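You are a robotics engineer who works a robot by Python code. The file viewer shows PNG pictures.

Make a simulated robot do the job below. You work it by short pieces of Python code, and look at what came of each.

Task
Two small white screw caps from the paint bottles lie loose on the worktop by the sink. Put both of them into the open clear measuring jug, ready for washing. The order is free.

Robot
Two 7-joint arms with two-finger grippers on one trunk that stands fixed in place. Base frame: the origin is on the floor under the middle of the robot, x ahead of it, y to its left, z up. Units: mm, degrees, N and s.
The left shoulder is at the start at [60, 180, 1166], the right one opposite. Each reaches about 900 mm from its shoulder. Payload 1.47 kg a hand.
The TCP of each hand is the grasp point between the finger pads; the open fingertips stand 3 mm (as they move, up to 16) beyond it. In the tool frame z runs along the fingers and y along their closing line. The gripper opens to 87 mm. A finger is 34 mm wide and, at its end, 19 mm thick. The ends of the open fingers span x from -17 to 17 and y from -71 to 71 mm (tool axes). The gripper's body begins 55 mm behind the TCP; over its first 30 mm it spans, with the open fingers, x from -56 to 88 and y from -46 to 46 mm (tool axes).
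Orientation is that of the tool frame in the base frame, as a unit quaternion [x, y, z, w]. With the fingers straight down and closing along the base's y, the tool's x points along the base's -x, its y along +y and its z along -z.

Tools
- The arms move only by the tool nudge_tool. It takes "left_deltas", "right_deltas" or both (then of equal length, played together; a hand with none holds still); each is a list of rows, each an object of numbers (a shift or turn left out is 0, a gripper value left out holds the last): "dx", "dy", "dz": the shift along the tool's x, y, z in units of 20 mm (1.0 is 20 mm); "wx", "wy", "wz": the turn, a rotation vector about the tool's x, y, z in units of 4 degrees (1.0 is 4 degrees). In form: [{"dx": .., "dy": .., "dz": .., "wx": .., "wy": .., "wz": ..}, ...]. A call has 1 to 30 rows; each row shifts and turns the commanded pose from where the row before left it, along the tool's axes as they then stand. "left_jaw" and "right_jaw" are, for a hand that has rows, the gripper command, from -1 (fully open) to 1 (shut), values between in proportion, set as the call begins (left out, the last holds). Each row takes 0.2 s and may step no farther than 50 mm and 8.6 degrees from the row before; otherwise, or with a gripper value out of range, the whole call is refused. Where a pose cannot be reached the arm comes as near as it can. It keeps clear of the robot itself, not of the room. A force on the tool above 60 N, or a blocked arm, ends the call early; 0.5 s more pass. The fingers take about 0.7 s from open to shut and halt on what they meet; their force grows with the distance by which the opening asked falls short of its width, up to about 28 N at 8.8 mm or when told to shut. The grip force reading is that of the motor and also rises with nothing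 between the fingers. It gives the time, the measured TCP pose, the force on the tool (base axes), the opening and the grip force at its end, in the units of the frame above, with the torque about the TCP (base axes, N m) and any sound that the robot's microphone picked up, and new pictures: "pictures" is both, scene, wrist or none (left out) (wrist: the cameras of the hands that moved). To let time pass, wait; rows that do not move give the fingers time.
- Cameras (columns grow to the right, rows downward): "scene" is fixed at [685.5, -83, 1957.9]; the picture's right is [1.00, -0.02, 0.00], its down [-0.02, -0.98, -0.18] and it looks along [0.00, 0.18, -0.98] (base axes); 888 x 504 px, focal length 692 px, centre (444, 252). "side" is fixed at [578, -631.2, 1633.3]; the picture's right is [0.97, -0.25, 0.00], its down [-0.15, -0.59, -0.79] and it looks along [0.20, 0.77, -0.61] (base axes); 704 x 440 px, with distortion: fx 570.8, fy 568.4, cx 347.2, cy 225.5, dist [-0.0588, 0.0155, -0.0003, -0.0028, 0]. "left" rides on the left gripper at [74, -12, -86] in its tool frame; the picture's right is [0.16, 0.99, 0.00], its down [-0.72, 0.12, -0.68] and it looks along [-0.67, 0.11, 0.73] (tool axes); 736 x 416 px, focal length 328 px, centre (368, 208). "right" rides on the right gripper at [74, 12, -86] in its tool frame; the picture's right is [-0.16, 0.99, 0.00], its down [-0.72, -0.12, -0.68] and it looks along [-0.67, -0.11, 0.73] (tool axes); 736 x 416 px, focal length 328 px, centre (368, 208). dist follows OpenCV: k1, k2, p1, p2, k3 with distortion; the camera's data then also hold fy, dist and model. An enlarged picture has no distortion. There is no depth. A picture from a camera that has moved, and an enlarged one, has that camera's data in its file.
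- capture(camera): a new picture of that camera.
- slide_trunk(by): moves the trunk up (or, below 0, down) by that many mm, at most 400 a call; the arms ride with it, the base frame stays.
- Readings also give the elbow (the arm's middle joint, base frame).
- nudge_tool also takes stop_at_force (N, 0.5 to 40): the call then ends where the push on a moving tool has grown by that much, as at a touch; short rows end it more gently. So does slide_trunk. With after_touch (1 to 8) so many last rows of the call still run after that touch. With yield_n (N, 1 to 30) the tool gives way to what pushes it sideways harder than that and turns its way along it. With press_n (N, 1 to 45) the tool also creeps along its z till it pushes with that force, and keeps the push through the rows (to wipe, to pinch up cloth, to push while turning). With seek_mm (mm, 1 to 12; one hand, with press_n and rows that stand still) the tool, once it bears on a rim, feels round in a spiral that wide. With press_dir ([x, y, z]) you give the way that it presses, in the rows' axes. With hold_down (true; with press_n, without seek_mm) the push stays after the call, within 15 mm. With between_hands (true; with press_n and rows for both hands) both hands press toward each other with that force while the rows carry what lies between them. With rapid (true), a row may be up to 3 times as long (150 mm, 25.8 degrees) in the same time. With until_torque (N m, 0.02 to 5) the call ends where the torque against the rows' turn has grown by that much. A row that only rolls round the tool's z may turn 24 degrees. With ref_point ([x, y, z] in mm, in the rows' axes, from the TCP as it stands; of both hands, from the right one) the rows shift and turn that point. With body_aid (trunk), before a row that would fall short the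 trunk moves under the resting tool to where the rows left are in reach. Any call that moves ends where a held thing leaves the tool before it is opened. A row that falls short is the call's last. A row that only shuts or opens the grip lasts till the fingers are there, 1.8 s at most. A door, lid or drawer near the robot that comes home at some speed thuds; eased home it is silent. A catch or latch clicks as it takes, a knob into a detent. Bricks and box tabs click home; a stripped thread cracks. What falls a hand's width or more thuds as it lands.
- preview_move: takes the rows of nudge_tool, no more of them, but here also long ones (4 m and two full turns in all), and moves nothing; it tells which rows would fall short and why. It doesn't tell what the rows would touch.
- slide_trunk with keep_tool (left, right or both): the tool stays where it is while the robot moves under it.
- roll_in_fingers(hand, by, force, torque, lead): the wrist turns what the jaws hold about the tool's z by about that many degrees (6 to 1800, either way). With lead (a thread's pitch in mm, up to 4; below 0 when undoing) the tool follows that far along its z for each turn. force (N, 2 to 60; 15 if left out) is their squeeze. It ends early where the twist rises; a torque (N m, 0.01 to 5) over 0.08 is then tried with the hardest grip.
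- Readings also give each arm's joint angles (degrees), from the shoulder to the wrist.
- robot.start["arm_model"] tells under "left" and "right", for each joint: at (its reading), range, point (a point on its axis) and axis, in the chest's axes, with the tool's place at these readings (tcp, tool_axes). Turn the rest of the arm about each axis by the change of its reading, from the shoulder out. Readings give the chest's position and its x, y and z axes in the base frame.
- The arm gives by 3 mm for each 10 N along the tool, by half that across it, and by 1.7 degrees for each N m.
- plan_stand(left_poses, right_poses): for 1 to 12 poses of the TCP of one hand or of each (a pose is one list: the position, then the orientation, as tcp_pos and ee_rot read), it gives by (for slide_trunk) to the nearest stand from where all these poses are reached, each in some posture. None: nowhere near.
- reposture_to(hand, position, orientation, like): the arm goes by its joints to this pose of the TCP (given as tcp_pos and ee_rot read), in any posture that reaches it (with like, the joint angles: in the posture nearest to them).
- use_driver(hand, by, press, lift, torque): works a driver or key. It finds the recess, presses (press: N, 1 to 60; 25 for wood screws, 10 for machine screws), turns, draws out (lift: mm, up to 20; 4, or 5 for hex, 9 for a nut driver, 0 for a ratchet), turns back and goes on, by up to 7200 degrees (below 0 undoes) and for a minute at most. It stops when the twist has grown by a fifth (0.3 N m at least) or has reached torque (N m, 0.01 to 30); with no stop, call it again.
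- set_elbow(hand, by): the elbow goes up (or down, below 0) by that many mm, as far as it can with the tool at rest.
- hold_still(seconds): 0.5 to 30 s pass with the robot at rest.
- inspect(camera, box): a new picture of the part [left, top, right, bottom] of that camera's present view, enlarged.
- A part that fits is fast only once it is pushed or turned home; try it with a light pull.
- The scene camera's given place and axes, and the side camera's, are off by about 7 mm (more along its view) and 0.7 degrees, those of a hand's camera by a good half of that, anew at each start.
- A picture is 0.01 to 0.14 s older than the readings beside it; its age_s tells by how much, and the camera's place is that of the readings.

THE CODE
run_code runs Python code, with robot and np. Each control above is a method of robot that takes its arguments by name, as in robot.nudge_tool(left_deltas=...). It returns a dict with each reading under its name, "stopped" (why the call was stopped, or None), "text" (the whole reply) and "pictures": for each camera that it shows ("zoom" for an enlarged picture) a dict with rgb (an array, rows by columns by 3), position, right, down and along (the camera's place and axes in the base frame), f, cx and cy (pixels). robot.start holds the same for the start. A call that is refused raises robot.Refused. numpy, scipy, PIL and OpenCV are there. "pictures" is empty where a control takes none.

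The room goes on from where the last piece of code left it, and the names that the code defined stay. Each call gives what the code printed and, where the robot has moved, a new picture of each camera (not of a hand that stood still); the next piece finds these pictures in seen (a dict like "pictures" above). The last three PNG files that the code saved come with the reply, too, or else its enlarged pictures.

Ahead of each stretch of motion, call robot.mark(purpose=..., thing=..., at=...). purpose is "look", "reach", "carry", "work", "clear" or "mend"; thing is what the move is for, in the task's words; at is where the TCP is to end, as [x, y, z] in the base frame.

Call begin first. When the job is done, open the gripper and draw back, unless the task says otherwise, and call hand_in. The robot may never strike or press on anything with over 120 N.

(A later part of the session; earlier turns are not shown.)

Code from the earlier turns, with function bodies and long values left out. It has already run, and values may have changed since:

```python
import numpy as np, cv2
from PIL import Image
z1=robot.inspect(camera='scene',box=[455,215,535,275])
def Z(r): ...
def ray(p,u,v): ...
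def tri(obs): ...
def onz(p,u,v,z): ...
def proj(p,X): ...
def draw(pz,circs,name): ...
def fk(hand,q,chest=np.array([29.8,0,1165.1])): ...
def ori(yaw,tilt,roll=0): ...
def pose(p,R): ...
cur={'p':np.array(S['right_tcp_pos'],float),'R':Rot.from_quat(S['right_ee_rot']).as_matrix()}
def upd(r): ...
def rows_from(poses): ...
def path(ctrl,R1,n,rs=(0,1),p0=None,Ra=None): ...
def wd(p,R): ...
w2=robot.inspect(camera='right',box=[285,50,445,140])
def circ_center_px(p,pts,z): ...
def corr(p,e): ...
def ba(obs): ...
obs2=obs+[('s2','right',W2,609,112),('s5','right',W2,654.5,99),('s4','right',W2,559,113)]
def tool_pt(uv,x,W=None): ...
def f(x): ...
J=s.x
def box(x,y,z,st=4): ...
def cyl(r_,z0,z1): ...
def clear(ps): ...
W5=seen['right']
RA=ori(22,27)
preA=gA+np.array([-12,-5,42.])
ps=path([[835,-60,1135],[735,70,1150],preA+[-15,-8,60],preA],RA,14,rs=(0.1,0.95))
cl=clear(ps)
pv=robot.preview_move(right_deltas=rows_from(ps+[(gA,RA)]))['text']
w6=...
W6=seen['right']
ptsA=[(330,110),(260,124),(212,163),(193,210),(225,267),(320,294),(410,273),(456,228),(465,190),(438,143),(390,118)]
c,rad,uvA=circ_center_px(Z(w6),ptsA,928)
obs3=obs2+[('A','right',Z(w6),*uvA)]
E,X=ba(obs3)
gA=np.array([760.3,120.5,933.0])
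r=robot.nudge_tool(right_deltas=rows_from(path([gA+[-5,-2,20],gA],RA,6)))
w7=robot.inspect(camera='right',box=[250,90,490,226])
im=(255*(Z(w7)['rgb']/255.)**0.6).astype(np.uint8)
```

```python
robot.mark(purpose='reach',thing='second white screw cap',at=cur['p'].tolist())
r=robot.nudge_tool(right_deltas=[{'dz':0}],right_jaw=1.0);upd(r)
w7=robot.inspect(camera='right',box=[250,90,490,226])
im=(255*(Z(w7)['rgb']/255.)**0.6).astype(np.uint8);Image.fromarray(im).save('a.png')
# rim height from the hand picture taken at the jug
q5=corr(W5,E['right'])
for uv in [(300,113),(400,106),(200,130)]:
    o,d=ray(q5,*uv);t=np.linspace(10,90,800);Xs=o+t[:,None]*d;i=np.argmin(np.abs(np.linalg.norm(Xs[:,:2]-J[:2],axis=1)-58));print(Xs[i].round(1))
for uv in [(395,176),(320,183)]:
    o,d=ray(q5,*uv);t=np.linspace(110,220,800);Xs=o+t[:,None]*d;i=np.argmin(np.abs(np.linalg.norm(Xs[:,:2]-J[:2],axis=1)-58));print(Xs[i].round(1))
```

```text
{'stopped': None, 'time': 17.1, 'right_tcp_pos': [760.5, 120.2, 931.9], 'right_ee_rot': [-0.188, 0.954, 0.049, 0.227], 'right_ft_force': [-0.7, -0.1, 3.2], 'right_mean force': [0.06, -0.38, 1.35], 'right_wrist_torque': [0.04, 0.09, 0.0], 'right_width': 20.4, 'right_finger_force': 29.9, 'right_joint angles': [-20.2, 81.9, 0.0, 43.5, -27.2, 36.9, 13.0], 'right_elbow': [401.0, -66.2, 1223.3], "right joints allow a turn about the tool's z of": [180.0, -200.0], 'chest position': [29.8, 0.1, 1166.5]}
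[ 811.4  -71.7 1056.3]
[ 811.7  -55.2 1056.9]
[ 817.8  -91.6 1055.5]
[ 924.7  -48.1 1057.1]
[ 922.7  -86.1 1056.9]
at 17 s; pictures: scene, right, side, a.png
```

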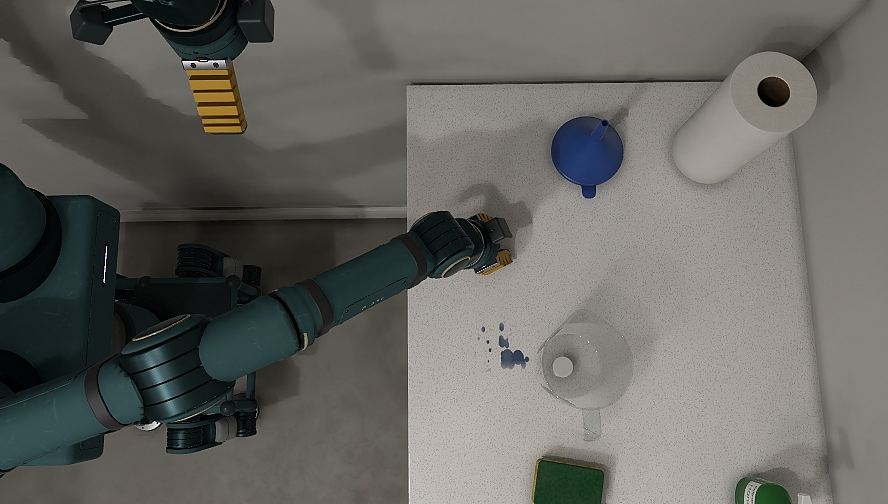

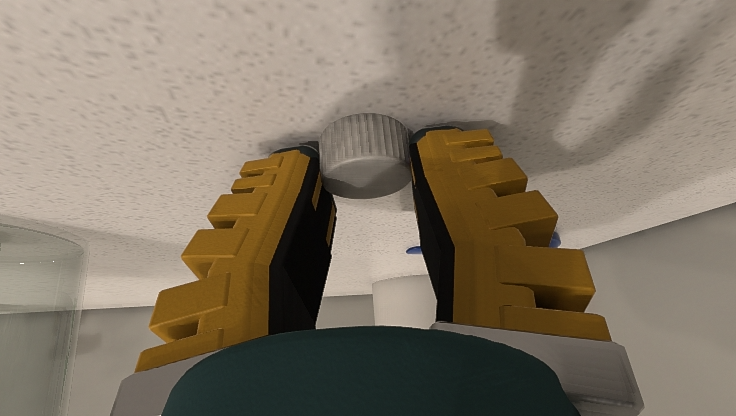

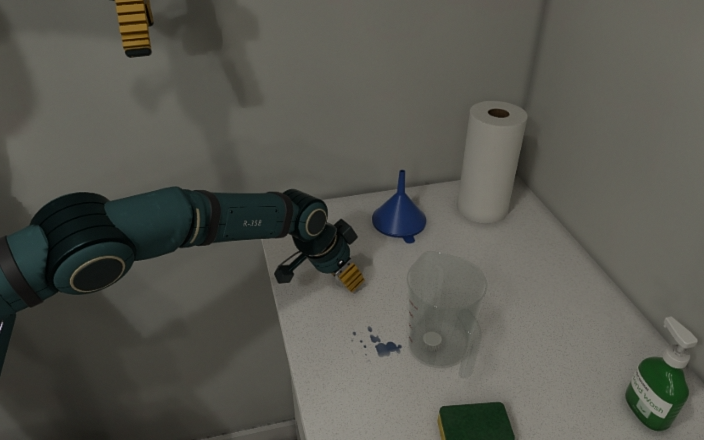

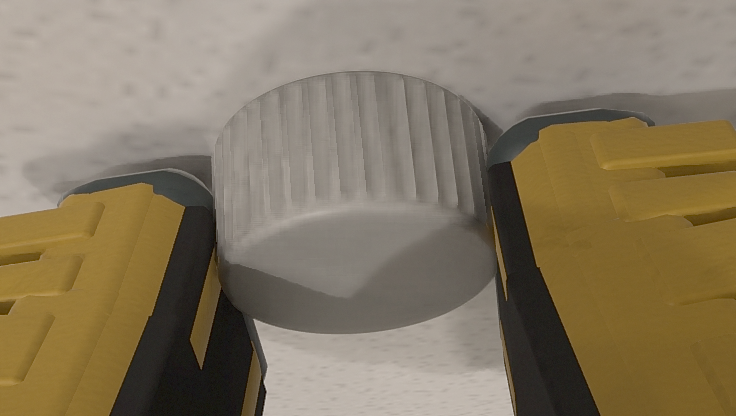

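```python
print('cap1 in jug',onz(corr(seen['scene'],E['scene']),563,367,932))
RJ2=ori(7,49);pJ2=np.array([875,-63,1067.])
ps=path([cur['p']+[-15,-3,110],[740,70,1150],[835,-60,1145],pJ2],RJ2,16,rs=(0.08,0.9))
cl=clear(ps);print(cl);print([round(wd(*x)) for x in ps])
pv=robot.preview_move(right_deltas=rows_from(ps))['text'];print(pv)
if 'every row' in pv and min(cl[:-3])>=14 and min(cl)>=5:
    robot.mark(purpose='carry',thing='second white screw cap',at=pJ2.tolist())
    r=robot.nudge_tool(right_deltas=rows_from(ps));upd(r)
    a=robot.inspect(camera='scene',box=[480,290,700,450])
```

```text
cap1 in jug [857.44661084 -65.83870838 932.        ]
[110, 110, 109, 108, 104, 95, 80, 67, 60, 47, 36, 28, 22, 19, 11, 7, 7]
[678, 677, 675, 670, 661, 652, 643, 637, 634, 635, 640, 647, 655, 663, 672, 677, 679]
every row is in reach
{'stopped': None, 'time': 20.6, 'right_tcp_pos': [874.1, -62.9, 1066.3], 'right_ee_rot': [-0.054, 0.909, 0.021, 0.413], 'right_ft_force': [-0.3, 0.7, -0.6], 'right_wrist_torque': [-0.04, 0.0, -0.01], 'right_width': 19.4, 'right_finger_force': 29.9, 'right_joint angles': [-11.6, 70.2, -7.6, 43.1, -28.0, 22.6, 17.8], 'right_elbow': [407.4, -148.9, 1270.6], "right joints allow a turn about the tool's z of": [190.0, -200.0], 'chest position': [30.0, 0.2, 1166.4]}
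at 21 s; pictures: scene, right, side, 066_zoom.png
```

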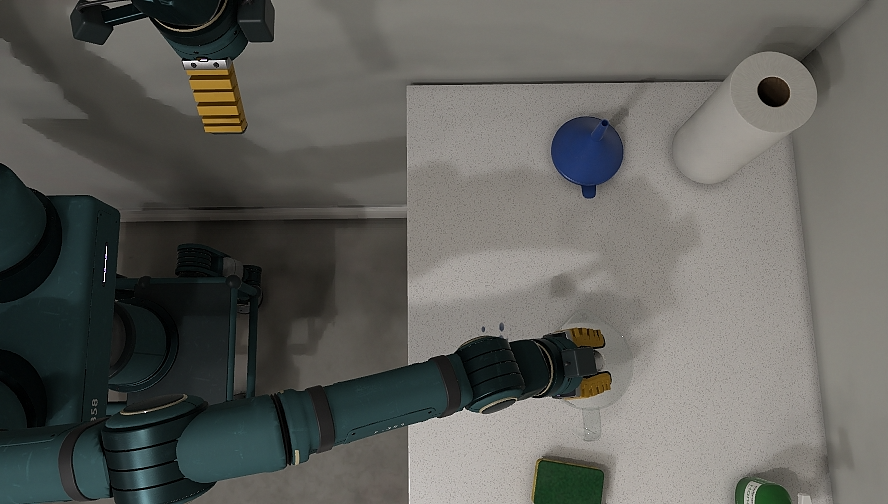

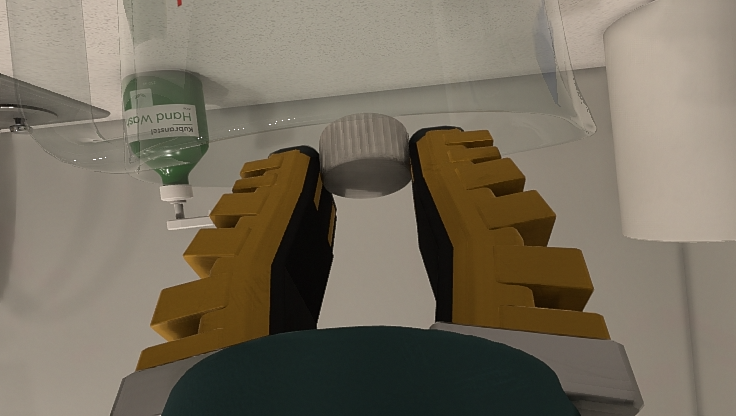

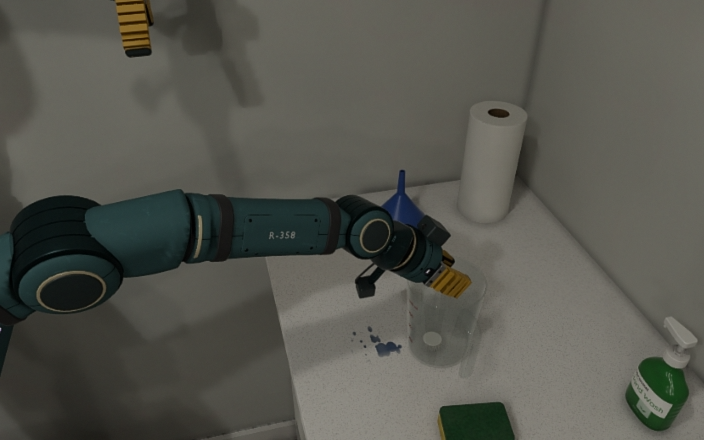

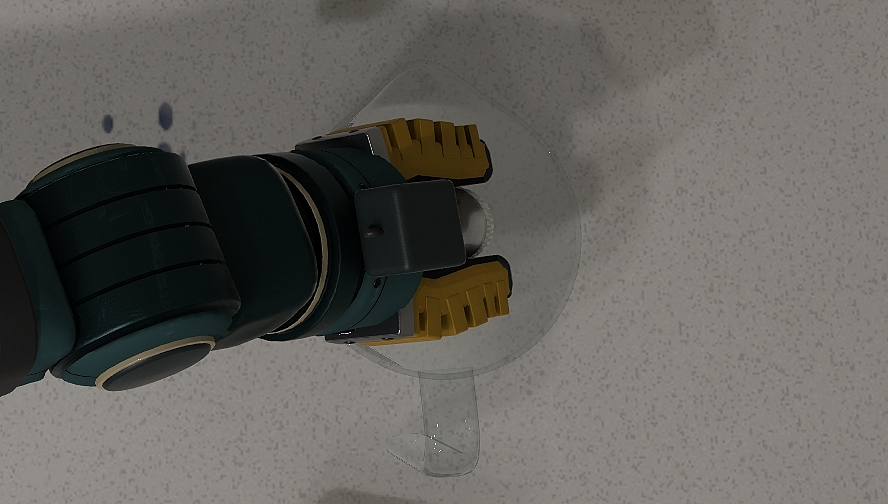

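```python
robot.mark(purpose='clear',thing='second white screw cap',at=cur['p'].tolist())
r=robot.nudge_tool(right_deltas=[{'dz':0}],right_jaw=0.05);upd(r)
a=robot.inspect(camera='side',box=[330,250,570,400])
```

```text
{'stopped': None, 'time': 21.4, 'right_tcp_pos': [873.9, -62.8, 1066.3], 'right_ee_rot': [-0.054, 0.909, 0.021, 0.413], 'right_ft_force': [-0.8, 0.3, -0.4], 'right_mean force': [0.12, -0.48, -0.02], 'right_wrist_torque': [0.01, -0.02, 0.02], 'right_width': 42.8, 'right_finger_force': 3.6, 'right_joint angles': [-11.6, 70.2, -7.6, 43.2, -28.1, 22.5, 17.9], 'right_elbow': [407.4, -148.9, 1270.6], "right joints allow a turn about the tool's z of": [190.0, -200.0], 'chest position': [29.9, 0.2, 1166.4]}
heard: thud
at 21 s; pictures: scene, right, side, 069_zoom.png
```

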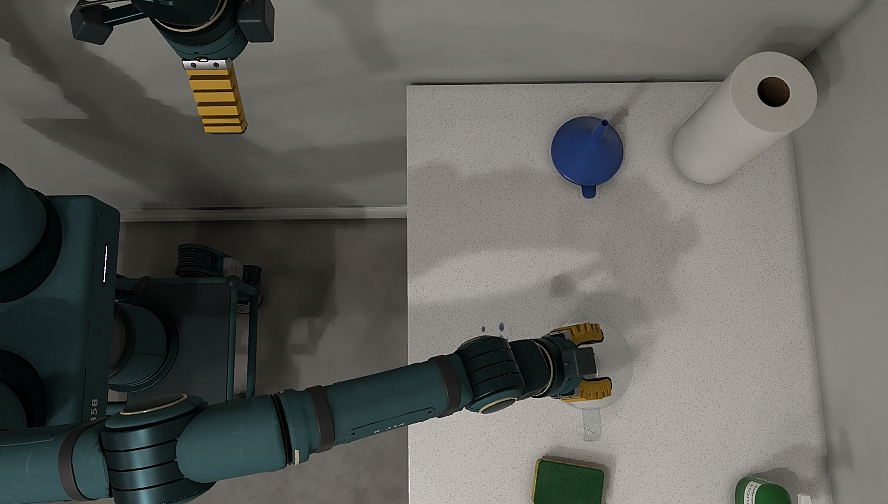

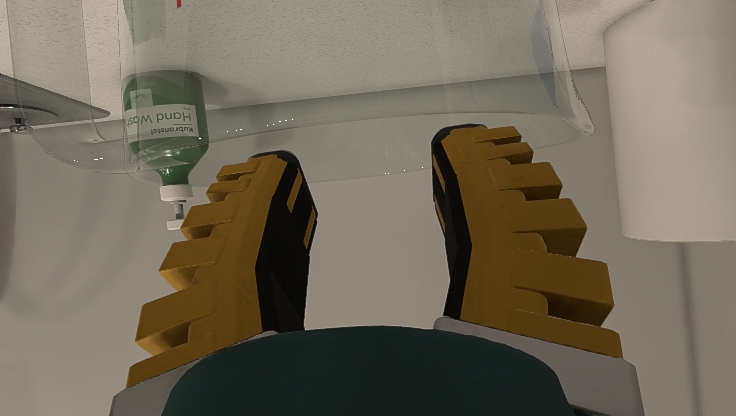

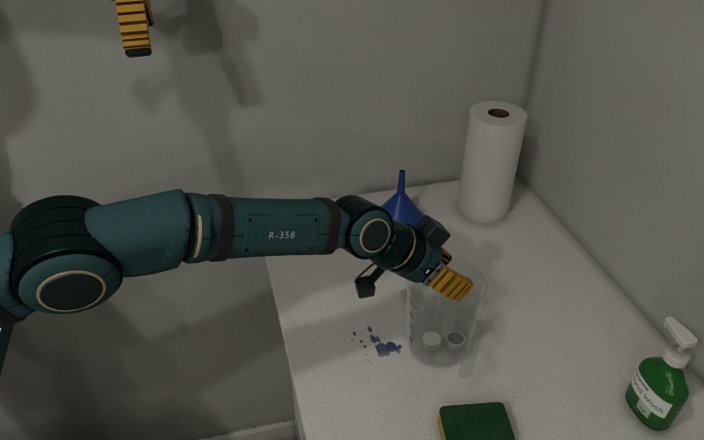

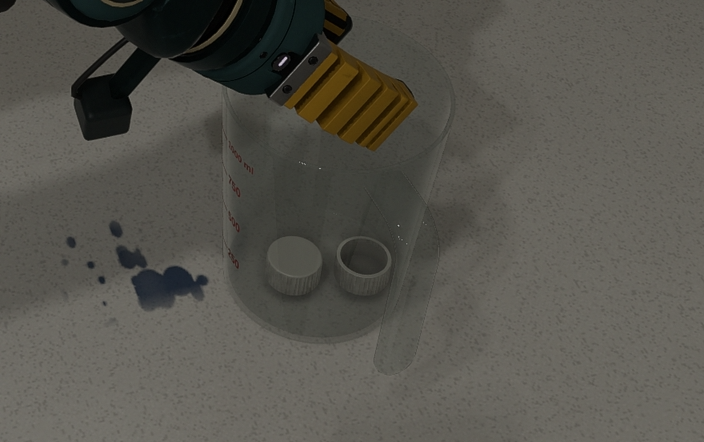

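```python
end=np.array([700,-125,1210.])
ps=path([cur['p']+[-45,-5,75],end],ori(4,32),11,rs=(0.2,1))
print(clear(ps));rows=rows_from(ps)
pv=robot.preview_move(right_deltas=rows)['text'];print(pv)
if 'every row' in pv:
    robot.mark(purpose='clear',thing='measuring jug',at=end.tolist())
    r=robot.nudge_tool(right_deltas=rows[:3])
    if r['stopped'] is None: r=robot.nudge_tool(right_deltas=rows[3:],right_jaw=-1)
    upd(r)
    a=robot.inspect(camera='scene',box=[500,290,680,450]);b=robot.inspect(camera='side',box=[330,235,570,385])
```

```text
[6, 7, 11, 25, 35, 52, 77, 104, 130, 150, 163, 168]
every row is in reach
{'stopped': None, 'time': 24.4, 'right_tcp_pos': [699.4, -125.7, 1212.3], 'right_ee_rot': [-0.036, 0.961, 0.009, 0.276], 'right_ft_force': [-0.3, 0.3, -0.4], 'right_wrist_torque': [-0.02, -0.03, 0.01], 'right_width': 87.1, 'right_finger_force': 0.0, 'right_joint angles': [-17.2, 33.0, -7.7, 81.7, -27.2, 39.1, 19.0], 'right_elbow': [280.0, -219.6, 1458.7], "right joints allow a turn about the tool's z of": [210.0, -210.0], 'chest position': [30.0, 0.3, 1166.3]}
at 24 s; pictures: scene, right, side, 074_zoom.png, 075_zoom.png
```

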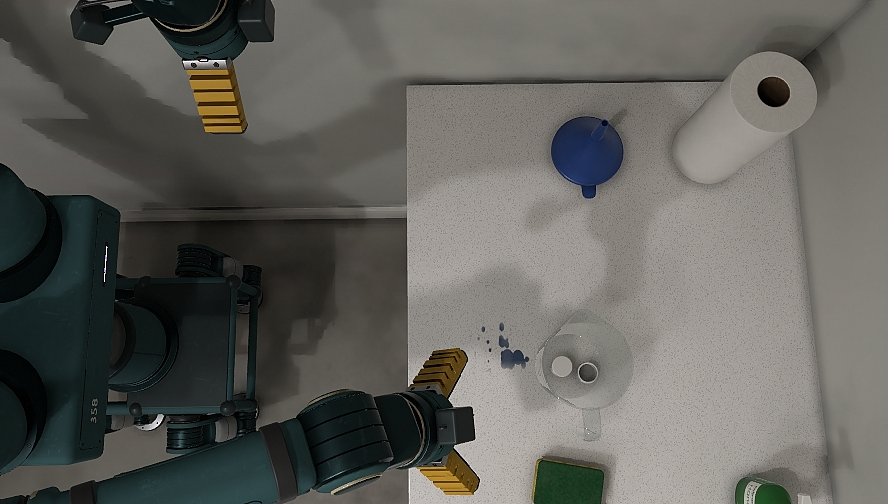

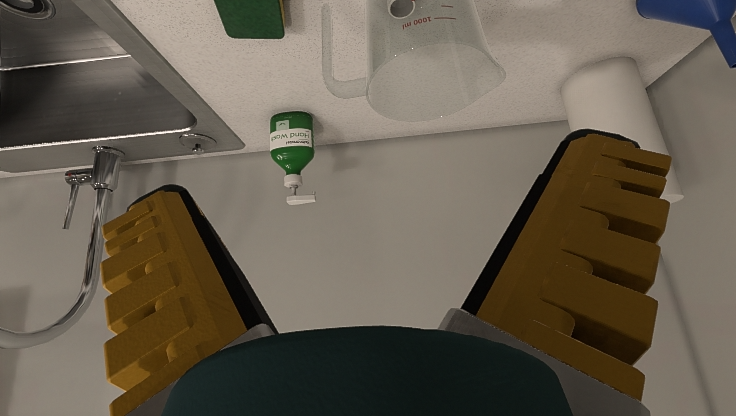

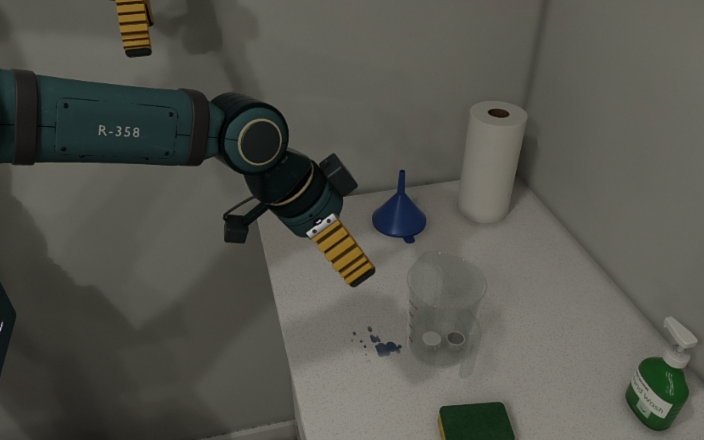

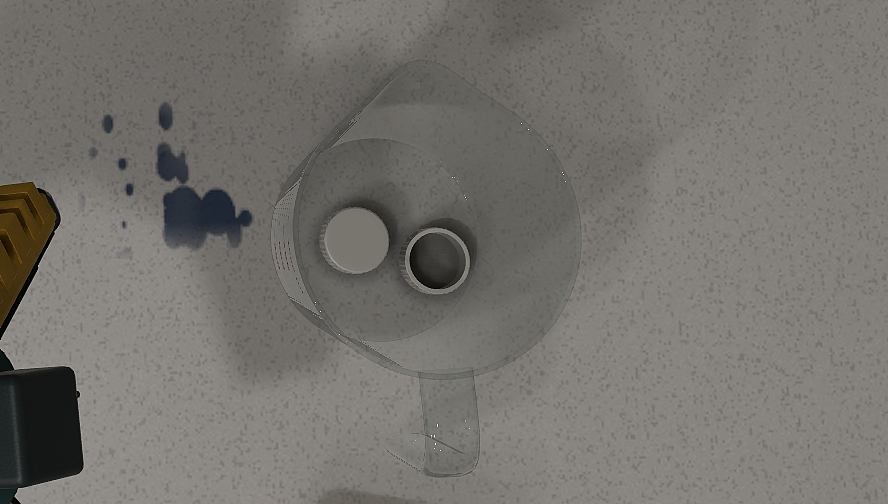

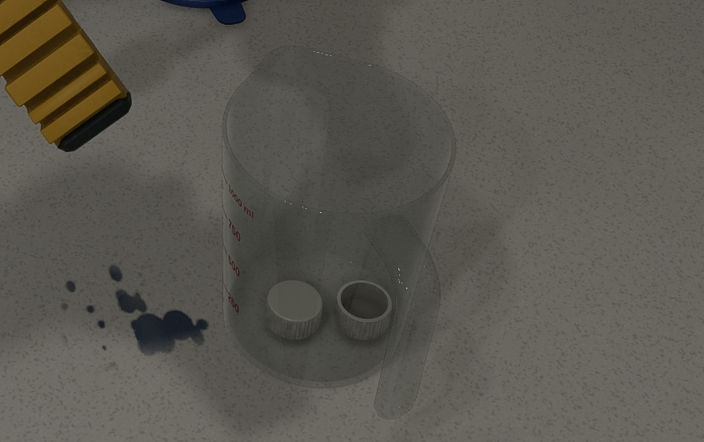

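Request:
hand_in()

```text
Handed in.
```

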